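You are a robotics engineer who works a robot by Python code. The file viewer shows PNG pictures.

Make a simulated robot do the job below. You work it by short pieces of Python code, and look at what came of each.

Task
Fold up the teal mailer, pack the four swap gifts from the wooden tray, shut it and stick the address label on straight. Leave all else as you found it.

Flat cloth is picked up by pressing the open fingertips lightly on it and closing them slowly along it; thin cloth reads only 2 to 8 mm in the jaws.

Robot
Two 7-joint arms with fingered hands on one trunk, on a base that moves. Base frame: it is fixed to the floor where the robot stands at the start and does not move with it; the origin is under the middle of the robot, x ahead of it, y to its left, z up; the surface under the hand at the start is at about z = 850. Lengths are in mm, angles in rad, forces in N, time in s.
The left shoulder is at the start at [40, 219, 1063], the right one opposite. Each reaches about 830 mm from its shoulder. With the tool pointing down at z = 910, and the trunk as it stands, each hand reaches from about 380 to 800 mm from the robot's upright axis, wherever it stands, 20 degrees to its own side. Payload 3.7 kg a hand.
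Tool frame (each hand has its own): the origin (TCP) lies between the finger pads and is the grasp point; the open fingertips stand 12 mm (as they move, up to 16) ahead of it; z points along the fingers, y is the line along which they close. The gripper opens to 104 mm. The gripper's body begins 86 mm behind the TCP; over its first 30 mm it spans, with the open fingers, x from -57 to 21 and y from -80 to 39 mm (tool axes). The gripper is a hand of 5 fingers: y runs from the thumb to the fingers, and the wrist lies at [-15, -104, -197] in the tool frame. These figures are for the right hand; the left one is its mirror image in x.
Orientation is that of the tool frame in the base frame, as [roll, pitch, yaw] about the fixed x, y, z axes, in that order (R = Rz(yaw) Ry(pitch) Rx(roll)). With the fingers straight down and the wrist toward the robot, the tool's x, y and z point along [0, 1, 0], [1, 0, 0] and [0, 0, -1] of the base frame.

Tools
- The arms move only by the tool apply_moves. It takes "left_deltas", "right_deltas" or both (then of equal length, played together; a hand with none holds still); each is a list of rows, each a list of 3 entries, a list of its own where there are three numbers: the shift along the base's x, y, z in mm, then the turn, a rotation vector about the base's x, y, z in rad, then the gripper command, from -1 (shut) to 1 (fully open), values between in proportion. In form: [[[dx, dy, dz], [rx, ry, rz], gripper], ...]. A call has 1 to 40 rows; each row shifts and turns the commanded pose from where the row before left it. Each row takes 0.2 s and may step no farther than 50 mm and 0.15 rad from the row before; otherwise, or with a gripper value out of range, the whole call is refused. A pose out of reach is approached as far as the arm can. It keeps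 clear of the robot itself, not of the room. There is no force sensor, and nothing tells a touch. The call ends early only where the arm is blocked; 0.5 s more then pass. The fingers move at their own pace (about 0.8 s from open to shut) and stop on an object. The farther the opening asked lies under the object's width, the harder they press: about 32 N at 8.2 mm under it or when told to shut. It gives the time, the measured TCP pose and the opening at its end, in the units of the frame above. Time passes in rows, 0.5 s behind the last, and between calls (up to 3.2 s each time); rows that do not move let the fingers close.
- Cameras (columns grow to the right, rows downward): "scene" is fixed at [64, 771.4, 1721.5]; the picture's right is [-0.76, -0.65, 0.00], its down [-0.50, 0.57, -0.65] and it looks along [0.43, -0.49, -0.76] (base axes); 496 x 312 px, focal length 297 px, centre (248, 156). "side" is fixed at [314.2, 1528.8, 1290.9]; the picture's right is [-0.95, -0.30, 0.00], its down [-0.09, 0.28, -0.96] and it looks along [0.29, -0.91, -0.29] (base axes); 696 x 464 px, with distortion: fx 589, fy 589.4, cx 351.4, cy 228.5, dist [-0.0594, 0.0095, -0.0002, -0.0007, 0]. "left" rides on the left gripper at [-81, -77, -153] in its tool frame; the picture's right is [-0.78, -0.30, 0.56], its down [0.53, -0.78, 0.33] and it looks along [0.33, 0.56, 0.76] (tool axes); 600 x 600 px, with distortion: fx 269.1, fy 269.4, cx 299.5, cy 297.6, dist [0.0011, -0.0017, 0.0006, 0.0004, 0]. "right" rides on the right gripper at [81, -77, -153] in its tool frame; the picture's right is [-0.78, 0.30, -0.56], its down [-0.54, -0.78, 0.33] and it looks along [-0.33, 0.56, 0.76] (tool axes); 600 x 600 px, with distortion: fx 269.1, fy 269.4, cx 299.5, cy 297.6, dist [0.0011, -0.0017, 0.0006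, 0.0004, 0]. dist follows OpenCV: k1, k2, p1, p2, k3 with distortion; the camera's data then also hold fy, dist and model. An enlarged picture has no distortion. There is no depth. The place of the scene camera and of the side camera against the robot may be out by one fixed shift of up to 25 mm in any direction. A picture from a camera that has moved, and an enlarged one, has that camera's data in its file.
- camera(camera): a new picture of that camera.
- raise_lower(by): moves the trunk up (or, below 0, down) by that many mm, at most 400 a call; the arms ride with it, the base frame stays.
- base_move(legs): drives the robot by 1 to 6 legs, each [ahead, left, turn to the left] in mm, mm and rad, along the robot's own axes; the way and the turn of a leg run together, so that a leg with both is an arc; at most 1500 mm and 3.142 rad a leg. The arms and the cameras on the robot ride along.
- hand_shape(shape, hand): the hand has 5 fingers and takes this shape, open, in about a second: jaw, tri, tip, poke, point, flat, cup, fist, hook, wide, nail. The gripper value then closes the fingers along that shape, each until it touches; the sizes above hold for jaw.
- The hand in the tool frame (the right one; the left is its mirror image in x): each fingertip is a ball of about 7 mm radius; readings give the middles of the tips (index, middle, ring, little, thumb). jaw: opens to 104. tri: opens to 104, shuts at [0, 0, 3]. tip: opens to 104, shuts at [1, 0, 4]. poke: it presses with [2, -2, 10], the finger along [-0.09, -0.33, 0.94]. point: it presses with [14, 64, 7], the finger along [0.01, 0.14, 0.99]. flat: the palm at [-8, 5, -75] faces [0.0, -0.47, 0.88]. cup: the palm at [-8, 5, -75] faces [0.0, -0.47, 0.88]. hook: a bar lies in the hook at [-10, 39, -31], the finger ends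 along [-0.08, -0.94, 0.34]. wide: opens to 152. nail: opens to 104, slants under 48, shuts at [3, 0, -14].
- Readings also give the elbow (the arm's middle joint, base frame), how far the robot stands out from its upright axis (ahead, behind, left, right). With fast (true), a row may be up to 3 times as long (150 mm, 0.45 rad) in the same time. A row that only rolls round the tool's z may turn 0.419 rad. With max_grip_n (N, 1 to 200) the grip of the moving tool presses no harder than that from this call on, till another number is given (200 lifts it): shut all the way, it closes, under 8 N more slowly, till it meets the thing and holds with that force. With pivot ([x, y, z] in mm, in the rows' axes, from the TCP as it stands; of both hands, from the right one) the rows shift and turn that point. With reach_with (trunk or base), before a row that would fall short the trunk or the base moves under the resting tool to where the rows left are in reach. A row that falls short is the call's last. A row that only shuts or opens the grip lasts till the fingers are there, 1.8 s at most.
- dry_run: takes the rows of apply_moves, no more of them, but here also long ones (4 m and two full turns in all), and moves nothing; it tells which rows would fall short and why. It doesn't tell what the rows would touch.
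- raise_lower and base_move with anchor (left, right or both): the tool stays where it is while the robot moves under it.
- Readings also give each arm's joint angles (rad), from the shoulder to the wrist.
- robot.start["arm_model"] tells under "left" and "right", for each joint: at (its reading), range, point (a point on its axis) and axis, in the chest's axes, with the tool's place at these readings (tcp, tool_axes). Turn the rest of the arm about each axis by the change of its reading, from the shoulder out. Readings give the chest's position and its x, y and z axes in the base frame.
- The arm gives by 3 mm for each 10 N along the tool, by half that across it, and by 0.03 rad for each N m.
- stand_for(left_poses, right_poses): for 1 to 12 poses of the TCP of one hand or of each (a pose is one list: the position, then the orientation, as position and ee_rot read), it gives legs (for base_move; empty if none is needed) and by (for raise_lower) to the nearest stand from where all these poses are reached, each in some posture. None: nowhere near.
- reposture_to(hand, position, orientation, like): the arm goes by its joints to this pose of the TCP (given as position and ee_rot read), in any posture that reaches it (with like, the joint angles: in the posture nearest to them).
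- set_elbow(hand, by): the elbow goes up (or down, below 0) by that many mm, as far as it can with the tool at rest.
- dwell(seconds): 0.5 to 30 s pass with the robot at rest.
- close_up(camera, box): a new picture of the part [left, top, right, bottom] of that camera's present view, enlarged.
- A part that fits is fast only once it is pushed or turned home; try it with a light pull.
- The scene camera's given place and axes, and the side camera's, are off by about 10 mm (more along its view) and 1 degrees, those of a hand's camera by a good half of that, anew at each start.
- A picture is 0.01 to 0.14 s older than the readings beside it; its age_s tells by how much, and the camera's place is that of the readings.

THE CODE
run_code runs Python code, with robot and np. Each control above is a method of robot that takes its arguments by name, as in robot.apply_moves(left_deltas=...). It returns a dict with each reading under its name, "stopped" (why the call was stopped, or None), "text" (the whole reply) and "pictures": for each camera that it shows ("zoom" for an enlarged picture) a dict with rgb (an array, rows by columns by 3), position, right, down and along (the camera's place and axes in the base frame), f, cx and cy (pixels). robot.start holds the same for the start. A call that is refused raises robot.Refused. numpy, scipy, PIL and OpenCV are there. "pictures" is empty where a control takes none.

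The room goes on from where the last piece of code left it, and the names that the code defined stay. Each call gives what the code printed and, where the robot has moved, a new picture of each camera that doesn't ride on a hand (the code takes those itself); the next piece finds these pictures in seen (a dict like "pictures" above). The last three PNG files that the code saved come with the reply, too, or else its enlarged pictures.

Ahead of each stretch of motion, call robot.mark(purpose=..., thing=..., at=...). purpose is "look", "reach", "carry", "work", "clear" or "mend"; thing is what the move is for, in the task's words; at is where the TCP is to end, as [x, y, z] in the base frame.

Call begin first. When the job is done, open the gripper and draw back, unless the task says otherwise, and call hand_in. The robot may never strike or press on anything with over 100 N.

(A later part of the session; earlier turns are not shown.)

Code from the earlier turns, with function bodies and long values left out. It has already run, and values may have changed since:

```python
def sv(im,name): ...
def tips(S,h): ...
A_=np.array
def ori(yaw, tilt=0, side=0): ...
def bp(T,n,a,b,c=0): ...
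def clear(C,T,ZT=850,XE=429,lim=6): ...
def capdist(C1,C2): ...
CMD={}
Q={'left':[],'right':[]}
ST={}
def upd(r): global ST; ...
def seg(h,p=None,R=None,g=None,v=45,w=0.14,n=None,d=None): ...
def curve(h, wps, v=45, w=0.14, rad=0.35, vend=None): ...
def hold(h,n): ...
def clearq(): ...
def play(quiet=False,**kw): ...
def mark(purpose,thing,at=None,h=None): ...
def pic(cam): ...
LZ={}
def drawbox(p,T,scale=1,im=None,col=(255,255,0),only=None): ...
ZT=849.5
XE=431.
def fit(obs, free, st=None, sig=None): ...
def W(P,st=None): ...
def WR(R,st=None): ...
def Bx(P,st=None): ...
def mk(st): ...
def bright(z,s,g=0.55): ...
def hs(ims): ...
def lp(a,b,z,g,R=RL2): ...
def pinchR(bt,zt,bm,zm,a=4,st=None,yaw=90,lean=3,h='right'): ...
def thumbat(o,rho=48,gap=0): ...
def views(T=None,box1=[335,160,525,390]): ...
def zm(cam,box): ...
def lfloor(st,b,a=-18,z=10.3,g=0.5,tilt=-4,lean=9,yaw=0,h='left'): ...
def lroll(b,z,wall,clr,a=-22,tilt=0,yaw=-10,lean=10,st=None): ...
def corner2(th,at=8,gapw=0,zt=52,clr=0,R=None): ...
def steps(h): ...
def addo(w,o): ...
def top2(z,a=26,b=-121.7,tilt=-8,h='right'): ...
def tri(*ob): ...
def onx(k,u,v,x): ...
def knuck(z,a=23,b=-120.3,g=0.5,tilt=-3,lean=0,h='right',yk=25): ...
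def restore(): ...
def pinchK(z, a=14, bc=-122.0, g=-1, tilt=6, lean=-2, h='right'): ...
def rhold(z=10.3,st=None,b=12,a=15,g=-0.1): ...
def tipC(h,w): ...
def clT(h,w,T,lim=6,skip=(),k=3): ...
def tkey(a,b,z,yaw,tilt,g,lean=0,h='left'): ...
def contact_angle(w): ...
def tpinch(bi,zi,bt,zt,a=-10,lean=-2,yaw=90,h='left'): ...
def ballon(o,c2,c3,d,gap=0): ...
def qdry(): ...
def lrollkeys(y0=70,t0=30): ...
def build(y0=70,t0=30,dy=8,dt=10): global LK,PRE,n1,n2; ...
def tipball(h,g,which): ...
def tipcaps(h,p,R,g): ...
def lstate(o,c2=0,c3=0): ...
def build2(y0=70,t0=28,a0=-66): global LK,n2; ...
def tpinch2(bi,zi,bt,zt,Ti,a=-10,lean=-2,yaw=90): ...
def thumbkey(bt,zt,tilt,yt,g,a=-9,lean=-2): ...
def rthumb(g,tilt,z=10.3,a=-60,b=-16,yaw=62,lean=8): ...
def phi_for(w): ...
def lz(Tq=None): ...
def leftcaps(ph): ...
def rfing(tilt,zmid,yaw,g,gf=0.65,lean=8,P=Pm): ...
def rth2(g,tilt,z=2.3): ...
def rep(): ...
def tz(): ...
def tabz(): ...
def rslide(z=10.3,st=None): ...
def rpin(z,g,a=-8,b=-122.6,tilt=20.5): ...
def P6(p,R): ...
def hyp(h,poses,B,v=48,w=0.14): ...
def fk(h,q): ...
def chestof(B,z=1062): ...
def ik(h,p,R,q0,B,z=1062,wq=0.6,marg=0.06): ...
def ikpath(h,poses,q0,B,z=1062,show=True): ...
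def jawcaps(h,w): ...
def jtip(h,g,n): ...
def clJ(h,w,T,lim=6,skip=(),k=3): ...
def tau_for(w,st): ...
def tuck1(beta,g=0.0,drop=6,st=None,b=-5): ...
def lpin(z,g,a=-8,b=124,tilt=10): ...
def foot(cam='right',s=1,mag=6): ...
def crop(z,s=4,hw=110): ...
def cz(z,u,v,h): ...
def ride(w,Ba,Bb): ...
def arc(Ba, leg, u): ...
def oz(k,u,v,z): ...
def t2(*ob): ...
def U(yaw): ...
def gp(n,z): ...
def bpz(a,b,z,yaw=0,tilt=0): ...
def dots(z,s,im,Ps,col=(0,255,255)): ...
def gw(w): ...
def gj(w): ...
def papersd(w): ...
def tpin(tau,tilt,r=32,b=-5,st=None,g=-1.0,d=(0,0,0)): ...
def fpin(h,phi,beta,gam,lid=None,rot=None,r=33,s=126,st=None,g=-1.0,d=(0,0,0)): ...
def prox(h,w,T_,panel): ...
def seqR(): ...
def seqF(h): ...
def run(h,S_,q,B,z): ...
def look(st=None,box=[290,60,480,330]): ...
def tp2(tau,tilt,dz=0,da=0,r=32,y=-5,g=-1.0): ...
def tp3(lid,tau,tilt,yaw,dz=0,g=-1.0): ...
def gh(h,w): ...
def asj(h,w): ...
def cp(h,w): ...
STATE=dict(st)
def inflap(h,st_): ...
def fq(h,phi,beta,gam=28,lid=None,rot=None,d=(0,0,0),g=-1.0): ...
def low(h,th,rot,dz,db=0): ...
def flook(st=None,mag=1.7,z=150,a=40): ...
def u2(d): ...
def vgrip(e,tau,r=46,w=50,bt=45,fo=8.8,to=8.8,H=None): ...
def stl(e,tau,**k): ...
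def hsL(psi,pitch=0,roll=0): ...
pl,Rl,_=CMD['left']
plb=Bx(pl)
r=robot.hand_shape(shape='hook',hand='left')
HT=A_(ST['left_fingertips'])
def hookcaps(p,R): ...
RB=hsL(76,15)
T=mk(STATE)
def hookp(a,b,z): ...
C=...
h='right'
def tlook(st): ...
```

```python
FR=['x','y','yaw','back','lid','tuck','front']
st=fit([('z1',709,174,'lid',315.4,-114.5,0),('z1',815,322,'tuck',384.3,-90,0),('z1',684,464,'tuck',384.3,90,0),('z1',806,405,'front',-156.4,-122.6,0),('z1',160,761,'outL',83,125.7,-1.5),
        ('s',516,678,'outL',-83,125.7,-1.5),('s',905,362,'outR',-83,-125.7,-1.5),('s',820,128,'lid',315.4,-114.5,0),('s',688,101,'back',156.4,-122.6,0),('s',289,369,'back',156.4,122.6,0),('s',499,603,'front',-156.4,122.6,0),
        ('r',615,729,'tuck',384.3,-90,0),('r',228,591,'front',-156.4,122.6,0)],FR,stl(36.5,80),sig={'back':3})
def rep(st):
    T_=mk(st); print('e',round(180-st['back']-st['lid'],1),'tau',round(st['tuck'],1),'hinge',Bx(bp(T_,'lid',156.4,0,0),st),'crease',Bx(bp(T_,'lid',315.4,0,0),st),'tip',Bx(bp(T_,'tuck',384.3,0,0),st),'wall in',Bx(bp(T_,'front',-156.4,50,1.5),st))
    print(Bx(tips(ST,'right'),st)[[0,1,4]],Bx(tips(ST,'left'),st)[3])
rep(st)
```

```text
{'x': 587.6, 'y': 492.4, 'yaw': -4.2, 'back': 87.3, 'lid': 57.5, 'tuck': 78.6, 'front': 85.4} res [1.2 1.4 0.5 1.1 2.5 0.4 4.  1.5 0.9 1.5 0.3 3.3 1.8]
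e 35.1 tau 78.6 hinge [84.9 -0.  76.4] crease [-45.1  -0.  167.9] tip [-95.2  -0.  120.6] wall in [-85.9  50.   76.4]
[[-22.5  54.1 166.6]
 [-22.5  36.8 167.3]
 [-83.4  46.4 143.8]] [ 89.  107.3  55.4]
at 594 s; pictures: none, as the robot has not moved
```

```python
STATE.update(st); HG=Bx(bp(mk(STATE),'lid',156.4,0,0))[[0,2]]
clearq(); h='right'; bt=Bx(CMD['right'][0])[1]; print(bt)
for e,tau in [(34.5,84),(33.5,89),(32.5,94),(31.5,99),(30.5,103)]:
    p,t,*_=vgrip(e,tau,w=49,r=46,bt=bt); print(p,t); seg(h,W(p+[0,0,-1.5]),WR(ori(0,t)),None,n=1)
print(steps(h))
mark('work','tuck flap of the teal mailer',h='right'); play()
print(Bx(tips(ST,'right'))); print(Bx(tips(ST,'left')),ST['left_fingertips'],ST['right_fingertips'])
tlook(stl(30.5,103))
```

```text
47.46044177590873
[-54.6  47.5 152.7] 24.383855955009953
[-53.7  47.5 148.1] 27.12542000409487
[-52.2  47.5 143.5] 29.31611622640393
[-50.2  47.5 139. ] 30.885791012436087
[-48.5  47.5 135. ] 31.867732356284062
(np.float64(6.246727606300579), np.float64(0.04784931931083918))
l at [677.8 555.  952.6] off [-1.8 -1.5  0.9] [-0.1 -0.7 -0.1] w 40.1 q [ 1.3  0.7 -1.4  1.4  1.8 -0.2  1.2] elb [303.8, 897.4, 1008.6]
r at [542.5 543.9 985.6] off [-0.3  0.6  2.6] [0.1 0.1 0.3] w 49.8 q [ 1.7  0.1 -1.6  1.8  0.5 -1.7  1.7] elb [358.7, 248.9, 1107.1]
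t 595.5 stopped None chest [10.8, 493.1, 1066.9]
[[-18.9  54.5 149.2]
 [-19.   37.2 149.9]
 [-21.3  20.1 152.9]
 [-25.6   5.6 163.8]
 [-75.1  47.  116.5]]
[[113.9  93.5 105.6]
 [115.3  88.8  86.1]
 [103.8  94.4  70.3]
 [ 88.1 106.7  56.1]
 [133.6 119.1 144.9]] [[-7.8, 32.6, -17.2], [10.5, 37.0, -10.0], [28.9, 31.0, -16.2], [47.2, 22.4, -30.1], [-49.0, 49.2, -41.9]] [[6.3, 32.4, 4.6], [-11.0, 32.5, 3.9], [-28.1, 32.1, 0.0], [-42.6, 34.1, -11.5], [-0.9, -32.7, 2.8]]
at 596 s; pictures: scene, side, b.png, c.png, a.png
```

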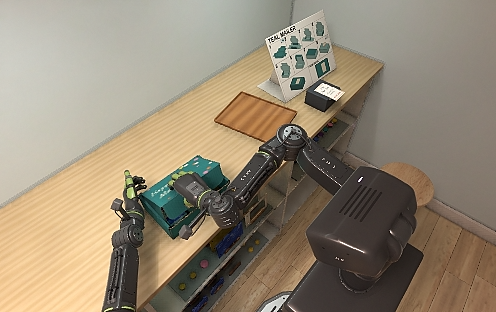

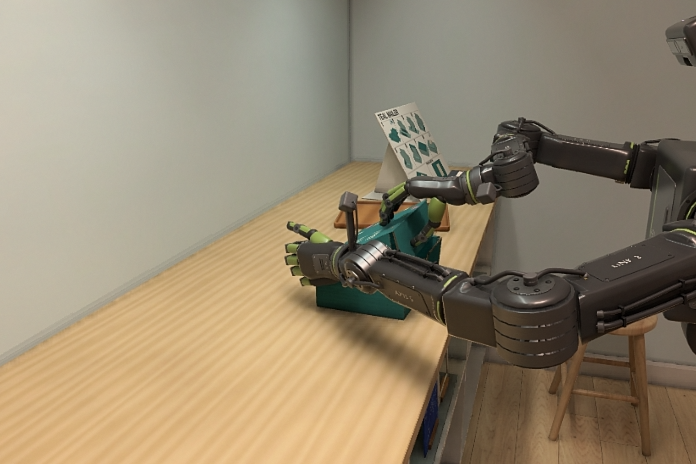

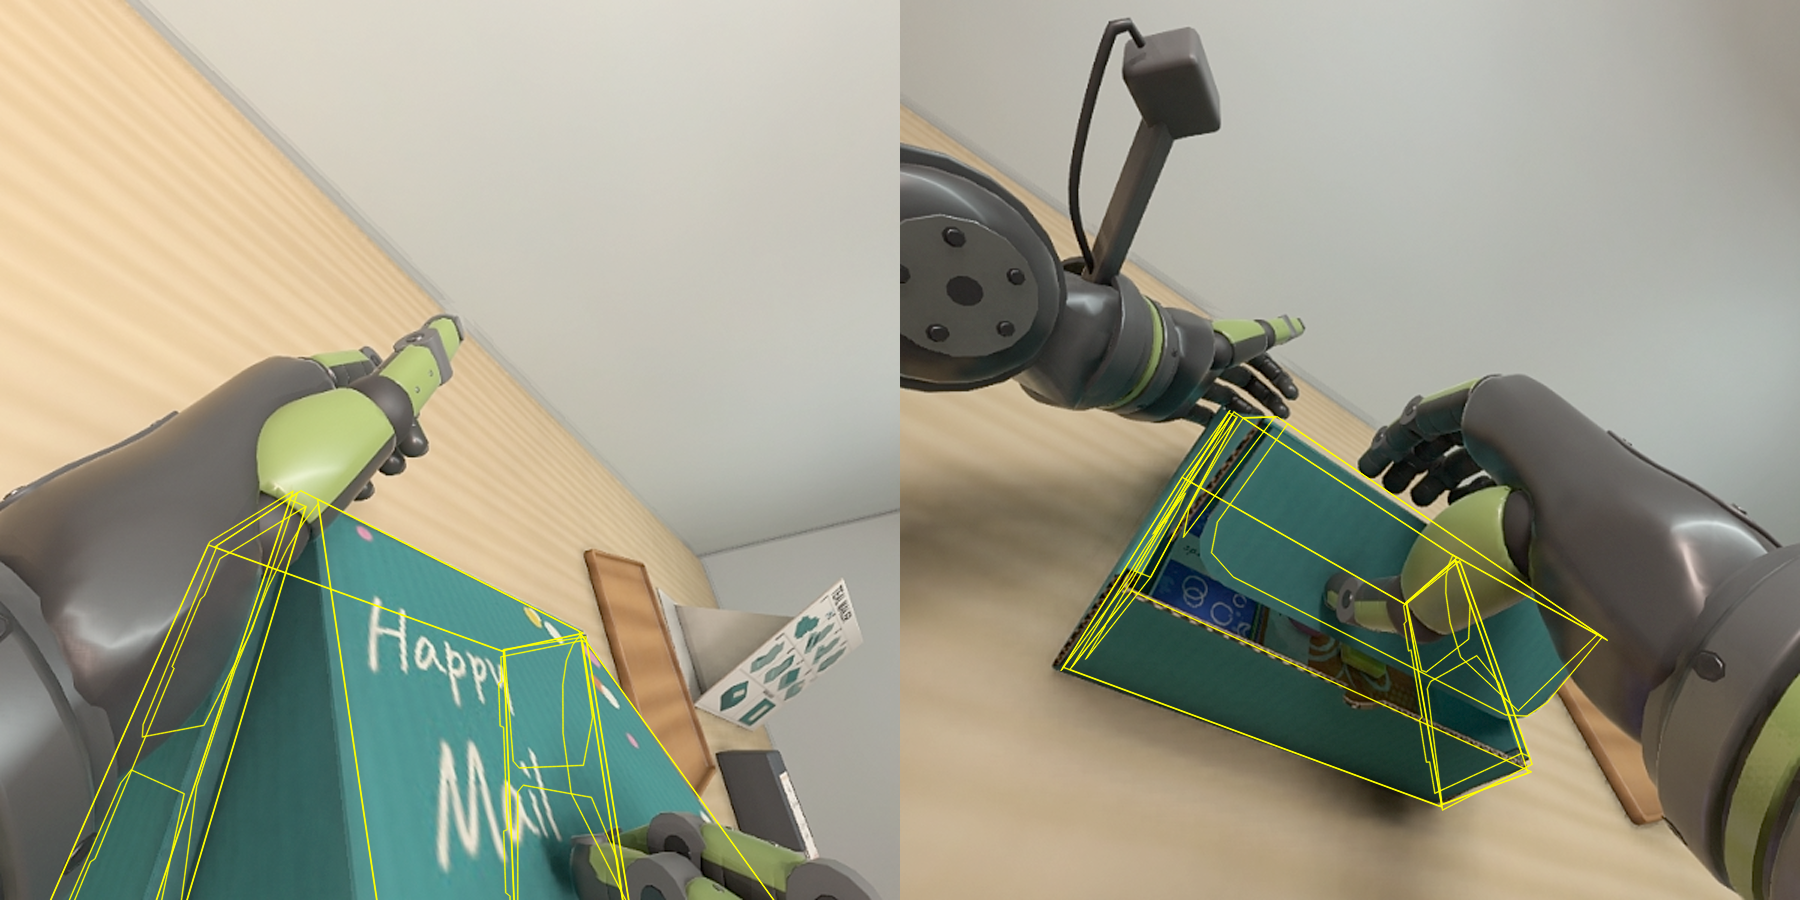

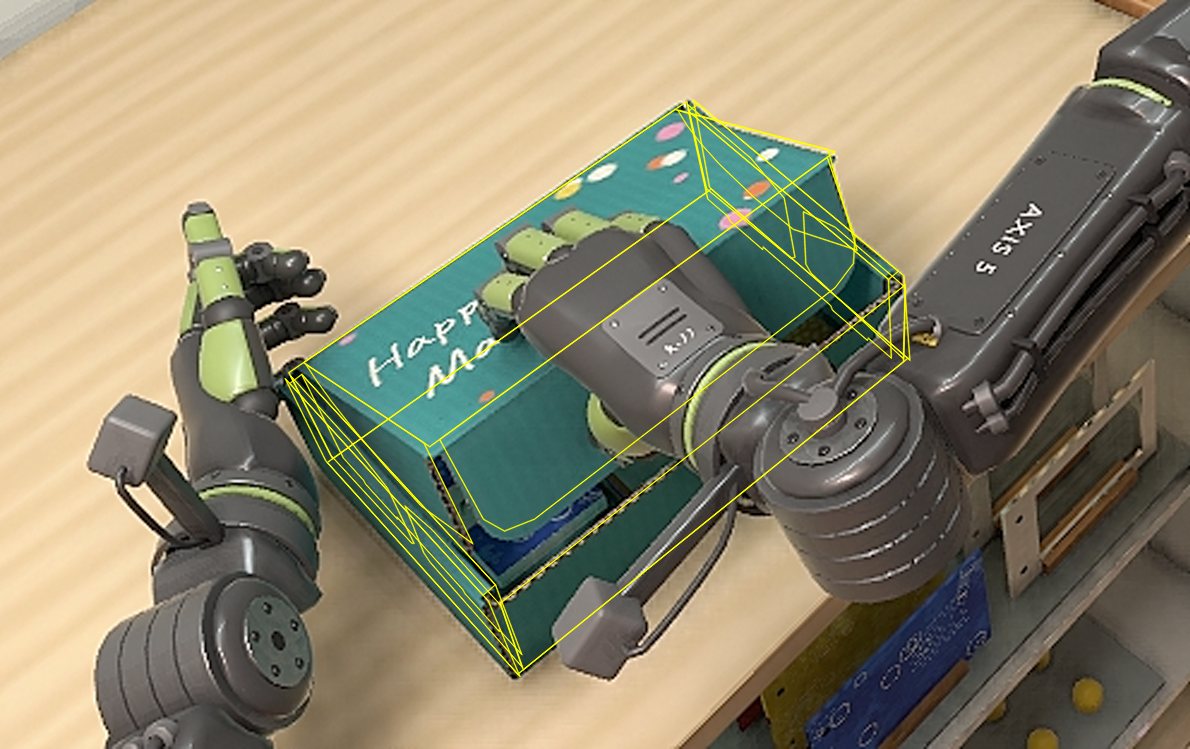

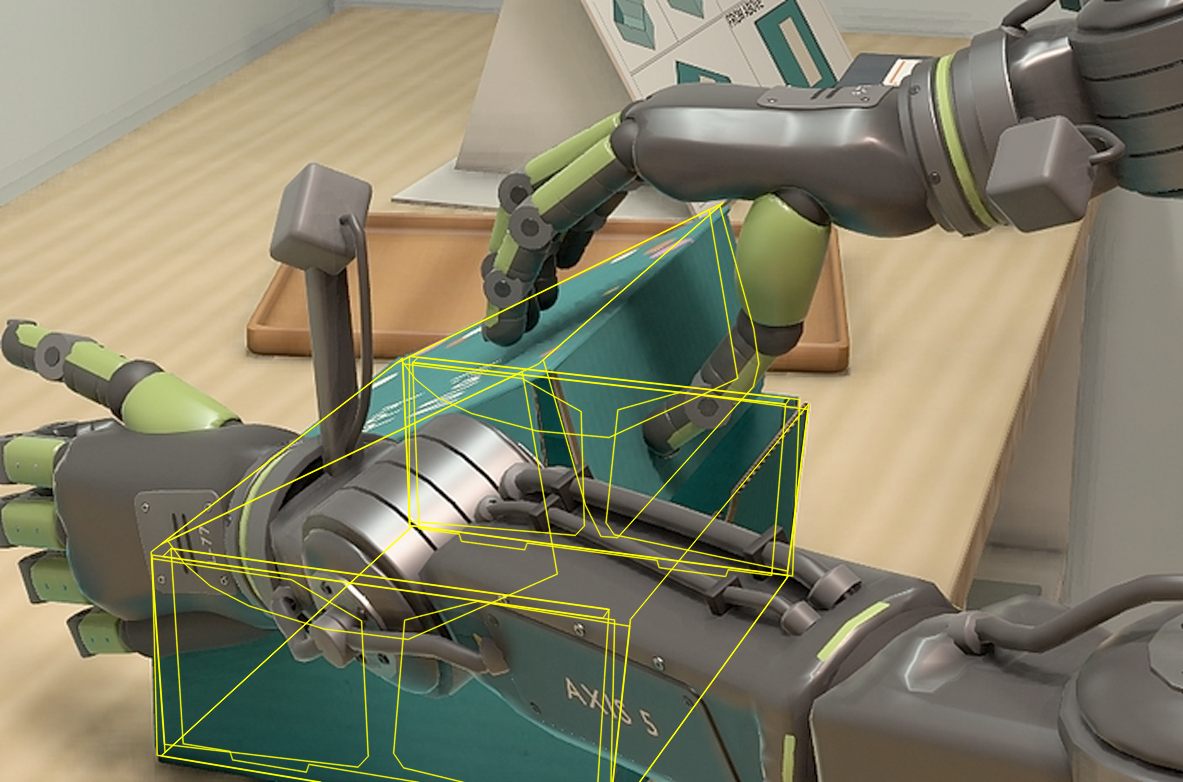

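```python
st=fit([('z1',727,205,'lid',315.4,-114.5,0),('z1',806,405,'front',-156.4,-122.6,0),('z1',160,761,'outL',83,125.7,-1.5),
        ('s',516,679,'outL',-83,125.7,-1.5),('s',907,362,'outR',-83,-125.7,-1.5),('s',835,155,'lid',315.4,-114.5,0),('s',688,101,'back',156.4,-122.6,0),('s',289,369,'back',156.4,122.6,0),('s',499,603,'front',-156.4,122.6,0),
        ('s',503,540,'tuck',384.3,90,0),('r',332,582,'tuck',384.3,90,0),('r',228,591,'front',-156.4,122.6,0),('r',156,669,'outL',-83,125.7,-1.5)],FR,stl(30.5,103),sig={'back':3})
rep(st); STATE.update(st); HG=Bx(bp(mk(STATE),'lid',156.4,0,0))[[0,2]]
clearq(); h='right'; pb=Bx(CMD['right'][0]); bt=pb[1]; print(pb)
for e,tau in [(28.5,104),(26.5,104.5),(24.5,105),(22.5,105),(20.5,105)]:
    p,t,s,Pt,Pf,tip=vgrip(e,tau,w=49,r=45,bt=bt); w_=(W(p+[0,0,-2.5]),WR(ori(0,t)),gj(49)); print(p,round(t),tip,clJ(h,w_,mk(stl(e,tau)),lim=12,skip=('lid','tuck'))); seg(h,w_[0],w_[1],None,n=1)
print(steps(h))
```

```text
{'x': 587.1, 'y': 492.8, 'yaw': -4.4, 'back': 87.1, 'lid': 62.9, 'tuck': 104.8, 'front': 85.8} res [ 0.8  1.1  2.3  0.2  2.8  0.3  0.8  1.7  0.4 15.   2.9  1.   0.1]
e 30.0 tau 104.8 hinge [85.2 -0.  76.4] crease [-52.5  -0.  155.9] tip [-70.6  -0.   89.4] wall in [-85.4  50.   76.4]
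[[-18.4  54.1 149.2]
 [-18.5  36.8 149.9]
 [-74.7  46.4 116.5]] [ 88.4 106.6  56.1]
[-48.   46.9 133.5]
[-48.5  46.9 130. ] 32 [-71.8  85.5] []
[-50.   46.9 125.2] 34 [-71.5  79.9] []
[-51.2  46.9 120.3] 36 [-70.9  74.3] []
[-52.6  46.9 115.5] 38 [-70.7  68.8] [(9.8, 'thumb', 'front')]
[-53.9  46.9 110.6] 40 [-70.4  63.4] [(4.3, 'thumb', 'front'), (10.8, 'thumbD', 'front')]
(np.float64(5.928876579805821), np.float64(0.03490658503988668))
at 596 s; pictures: none, as the robot has not moved
```

```python
mark('work','tuck flap of the teal mailer',h='right'); play()
print(Bx(tips(ST,'right'))); print(Bx(tips(ST,'left'))[3],ST['right_fingertips'])
tlook(stl(20.5,105))
```

```text
l at [678.  555.1 952.5] off [-1.6 -1.4  0.8] [-0.1 -0.7  0. ] w 40.1 q [ 1.3  0.7 -1.4  1.4  1.8 -0.2  1.2] elb [303.8, 897.4, 1008.6]
r at [536.4 544.8 960.3] off [-0.5  1.1  2.7] [0.2 0.1 0.3] w 48.9 q [ 1.6  0.1 -1.7  1.9  0.3 -1.8  1.8] elb [363.7, 253.5, 1088.3]
t 597.0 stopped None chest [11.0, 493.1, 1066.9]
[[-26.7  54.3 128. ]
 [-26.9  37.  128.6]
 [-29.7  19.9 131.2]
 [-35.4   5.3 141.3]
 [-76.2  46.9  87.5]]
[ 87.3 106.   56.5] [[6.3, 32.4, 4.6], [-11.0, 32.5, 3.9], [-28.1, 32.1, 0.0], [-42.6, 34.1, -11.5], [-1.0, -31.6, 4.0]]
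at 597 s; pictures: scene, side, b.png, c.png, a.png
```

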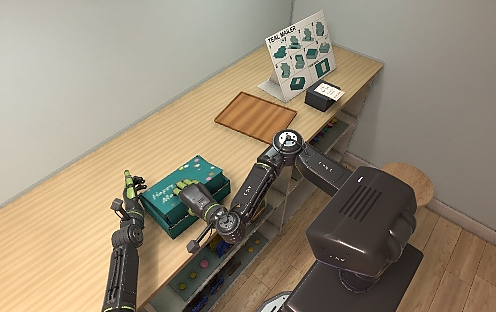

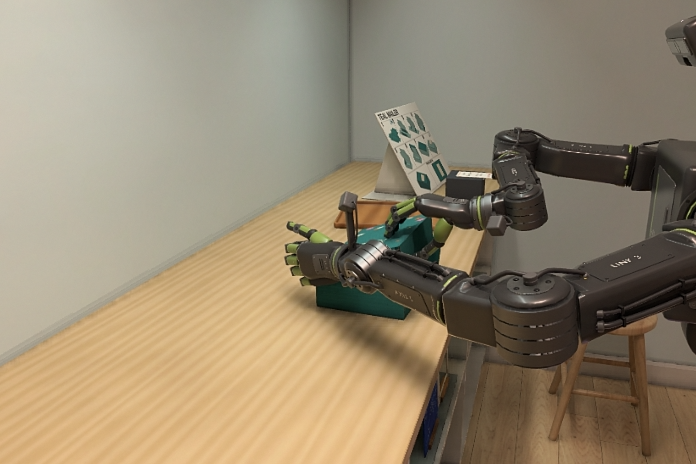

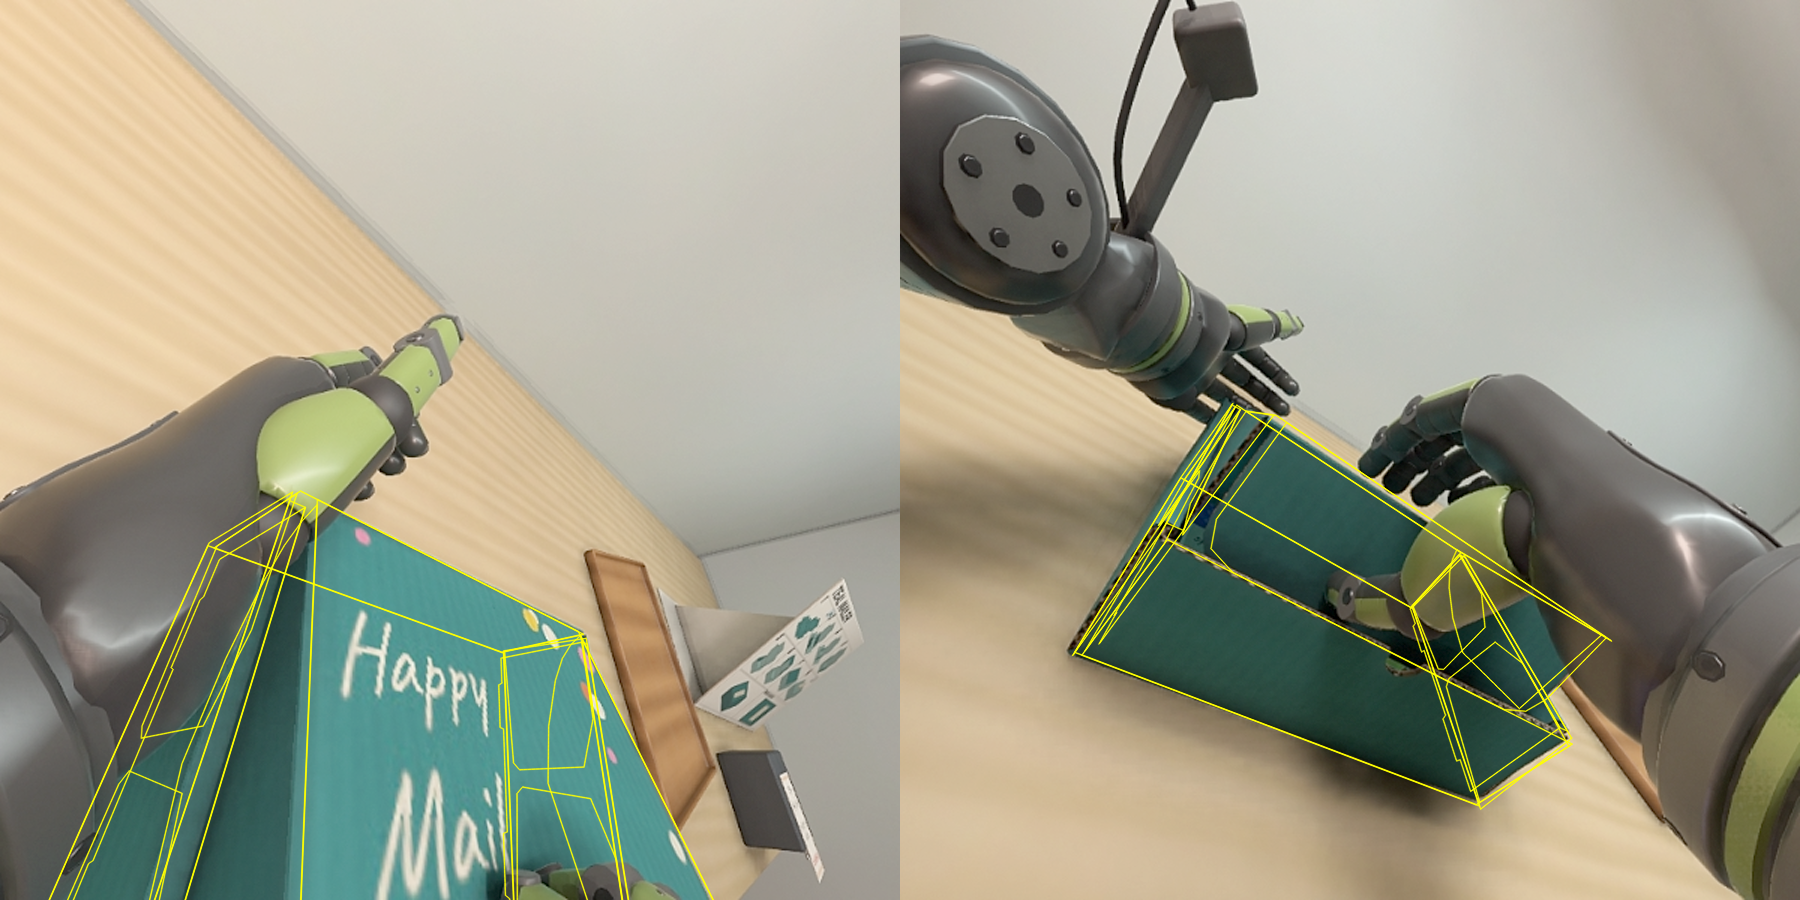

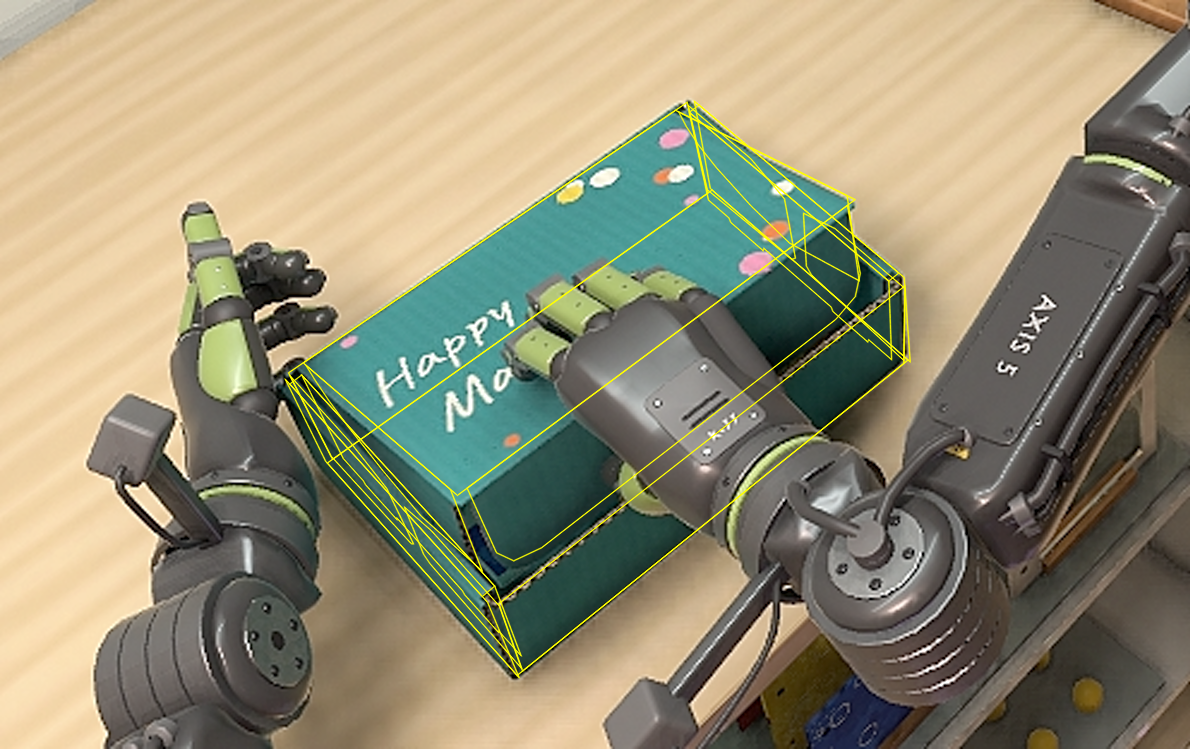

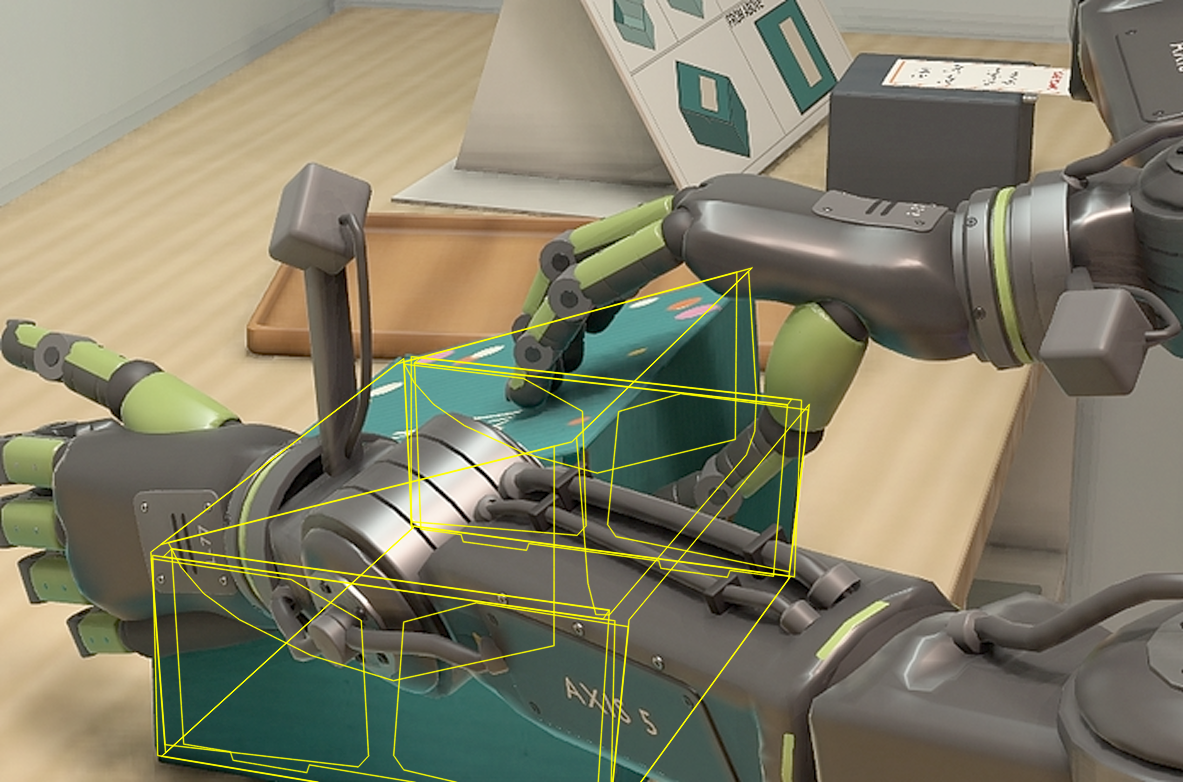

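```python
clearq(); h='right'; fi=jtip('right',gj(49),'middle')
def lidp(e,t,rr=123,dz=-2.5):
    Pf=HG+rr*u2(180-e)+8.8*u2(90-e); R=ori(0,t); return W(A_([Pf[0],bt-11,Pf[1]+dz])-R@fi),WR(R)
for e,t in [(19.8,33),(18.6,26),(17,19),(15,12),(12,7),(9,4),(6,2),(3,1),(0.5,0),(-1.5,0)]:
    p,R=lidp(e,t); print(Bx(p),clJ(h,(p,R,gj(49)),mk(stl(e,92)),lim=15,skip=('lid',))); seg(h,p,R,None,n=1)
print(steps(h),qdry())
mark('work','lid of the teal mailer',h='right'); play()
print(Bx(tips(ST,'right'))); print(Bx(tips(ST,'left'))[3],ST['right_fingertips'])
tlook(stl(0,92))
```

```text
[-56.2  46.9 110. ] [(-4.8, 'thumb', 'tuck'), (7.1, 'thumb', 'front')]
[-58.7  46.9 111.3] [(1.8, 'thumb', 'tuck'), (11.1, 'thumb', 'front')]
[-61.   46.9 111.8] [(7.6, 'thumb', 'tuck')]
[-63.   46.9 111.6] [(12.4, 'thumb', 'tuck')]
[-65.1  46.9 108.2] []
[-66.6  46.9 103.6] []
[-67.9  46.9  98.4] [(14.3, 'thumb', 'front')]
[-68.8  46.9  92.6] [(10.7, 'thumb', 'front')]
[-69.3  46.9  87.8] [(8.3, 'thumb', 'front')]
[-69.5  46.9  83.5] [(6.5, 'thumb', 'front')]
(np.float64(5.902555122053805), np.float64(0.12217304763960322)) every row is in reach
l at [677.8 555.4 952.4] off [-1.8 -1.1  0.7] [-0.1 -0.3  0.1] w 40.1 q [ 1.3  0.7 -1.5  1.4  1.8 -0.2  1.3] elb [305.8, 900.2, 1012.0]
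r at [523.2 546.5 936.4] off [1.9 1.6 3.4] [ 0.3 -0.3  0.2] w 50.1 q [ 1.6  0.1 -1.4  1.6  1.  -1.7  1.4] elb [360.7, 250.6, 1082.6]
t 599.5 stopped None chest [12.1, 493.3, 1064.9]
[[ -34.6   54.9   83.6]
 [ -35.2   37.8   83.1]
 [ -35.6   20.7   86.9]
 [ -33.6    6.1   98.4]
 [-100.3   49.6   82.6]]
[ 86.7 106.2  56.4] [[6.1, 33.2, 3.5], [-11.0, 32.5, 3.9], [-28.1, 32.1, 0.0], [-42.6, 34.1, -11.5], [1.1, -32.6, 4.1]]
at 599 s; pictures: scene, side, b.png, c.png, a.png
```

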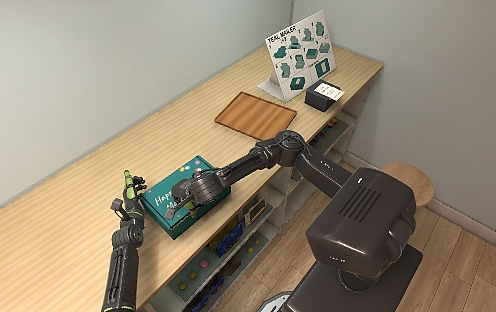

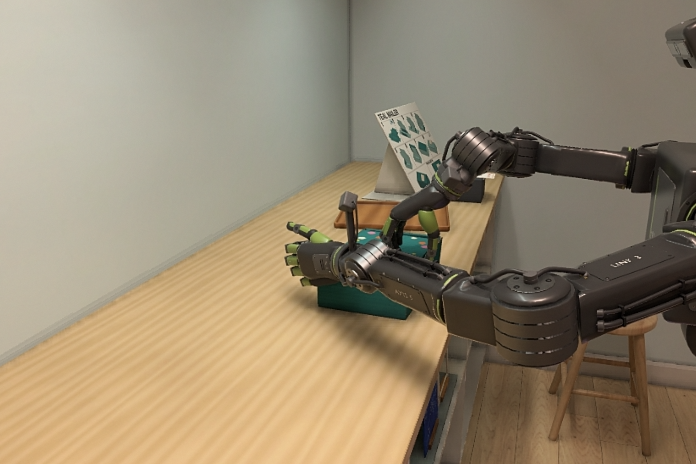

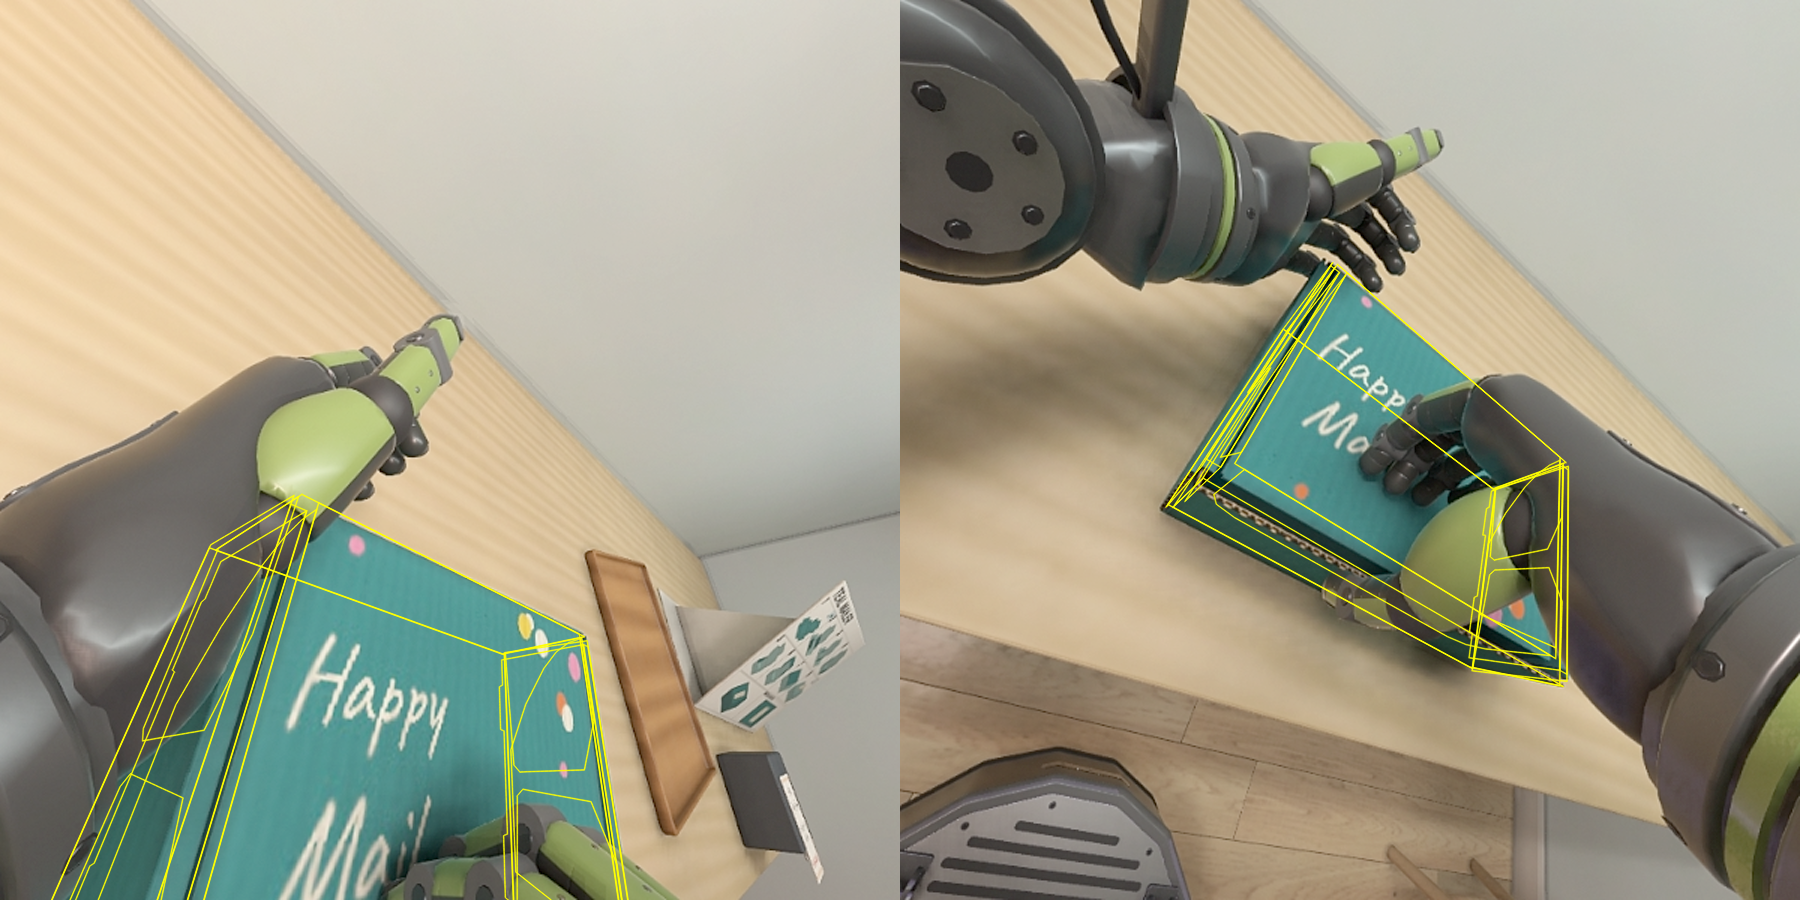

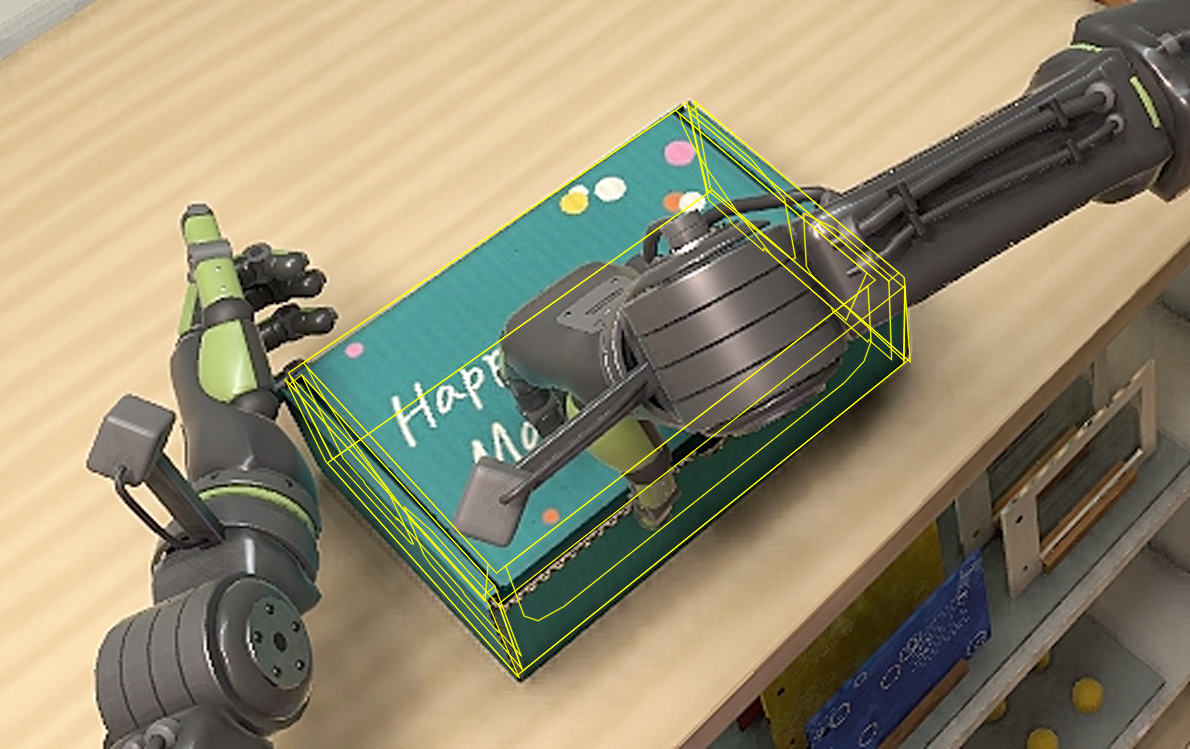

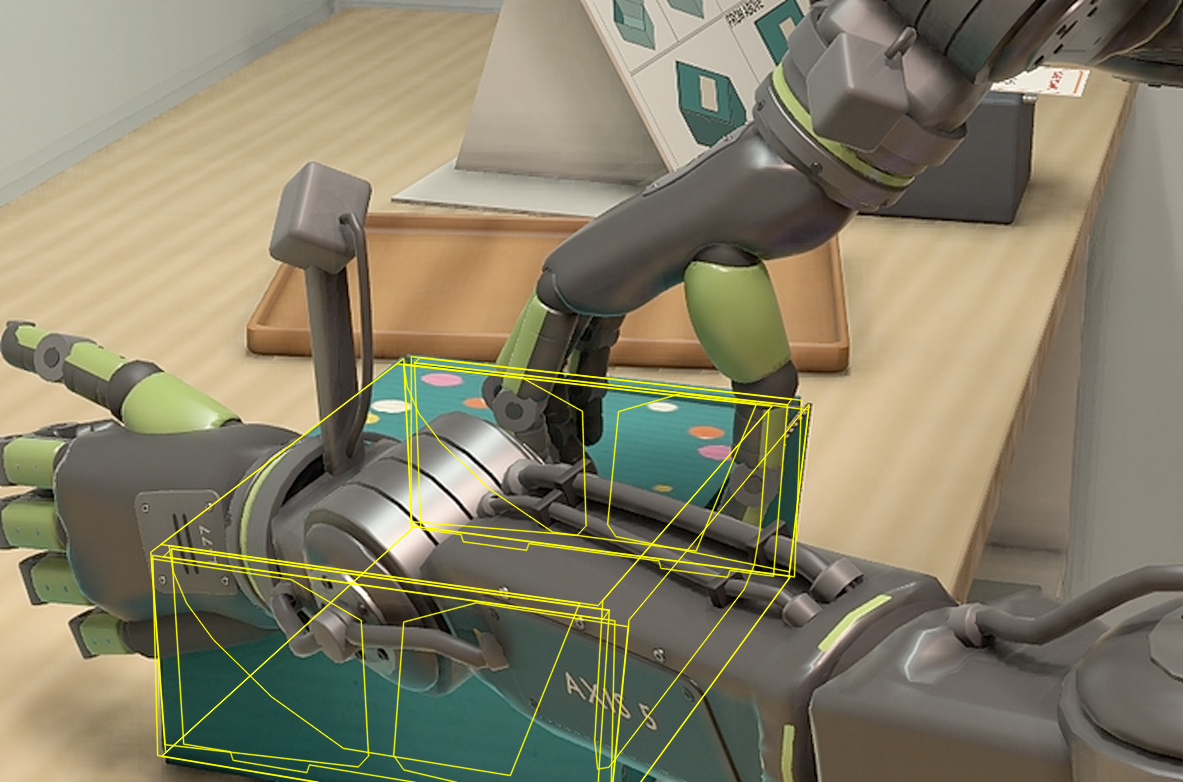

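```python
clearq(); h='right'
p,R,g=CMD[h]
seg(h,p+[0,0,-5.5],R,None,n=2); hold(h,1)
mark('work','lid of the teal mailer',h='right'); play()
print(Bx(tips(ST,'right')))
zs=zm('scene',[125,140,245,250]); sv(bright(zs,2.4,0.8),'a.png')
clearq()
curve(h,[(p+[0,0,6],R,g),(p+[-6,-25,45],WR(ori(0,8)),g)],v=20,w=0.1)
mark('clear','lid of the teal mailer',h='right'); play()
zs=zm('scene',[125,140,245,250]); LZ['s']=(zs,2.4); sv(bright(zs,2.4,0.8),'c.png')
pl=pic('left'); pr=pic('right'); LZ['l']=(pl,1.5); LZ['r']=(pr,1.5); sv(hs([bright(pl,1.5,0.7),bright(pr,1.5,0.7)]),'b.png')
```

```text
l at [677.3 555.  952.6] off [-2.3 -1.5  0.9] [-0.1 -0.4  0.1] w 40.1 q [ 1.3  0.7 -1.5  1.4  1.8 -0.2  1.3] elb [304.3, 902.0, 1012.1]
r at [524.5 545.6 935.7] off [3.2 0.7 8.2] [ 0.5 -1.2  0.1] w 49.3 q [ 1.6  0.1 -1.4  1.6  0.9 -1.7  1.4] elb [361.5, 253.0, 1080.2]
t 600.3 stopped None chest [10.8, 493.6, 1064.3]
[[-36.   53.3  83.1]
 [-35.   36.5  83.9]
 [-34.2  19.8  86.5]
 [-32.4   5.2  97.9]
 [-98.9  48.9  81.5]]
l at [680.9 555.9 952.2] off [ 1.3 -0.6  0.5] [-0.2 -0.2  0.1] w 40.1 q [ 1.3  0.7 -1.5  1.4  1.8 -0.2  1.3] elb [304.3, 902.0, 1012.1]
r at [515.2 518.9 979.4] off [-0.1 -1.   1.4] [ 0.3 -0.  -0.1] w 49.1 q [ 1.7  0.2 -1.4  1.7  0.9 -1.7  1.5] elb [357.6, 226.4, 1101.8]
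t 601.3 stopped None chest [11.3, 493.8, 1064.8]
at 601 s; pictures: scene, side, a.png, c.png, b.png
```

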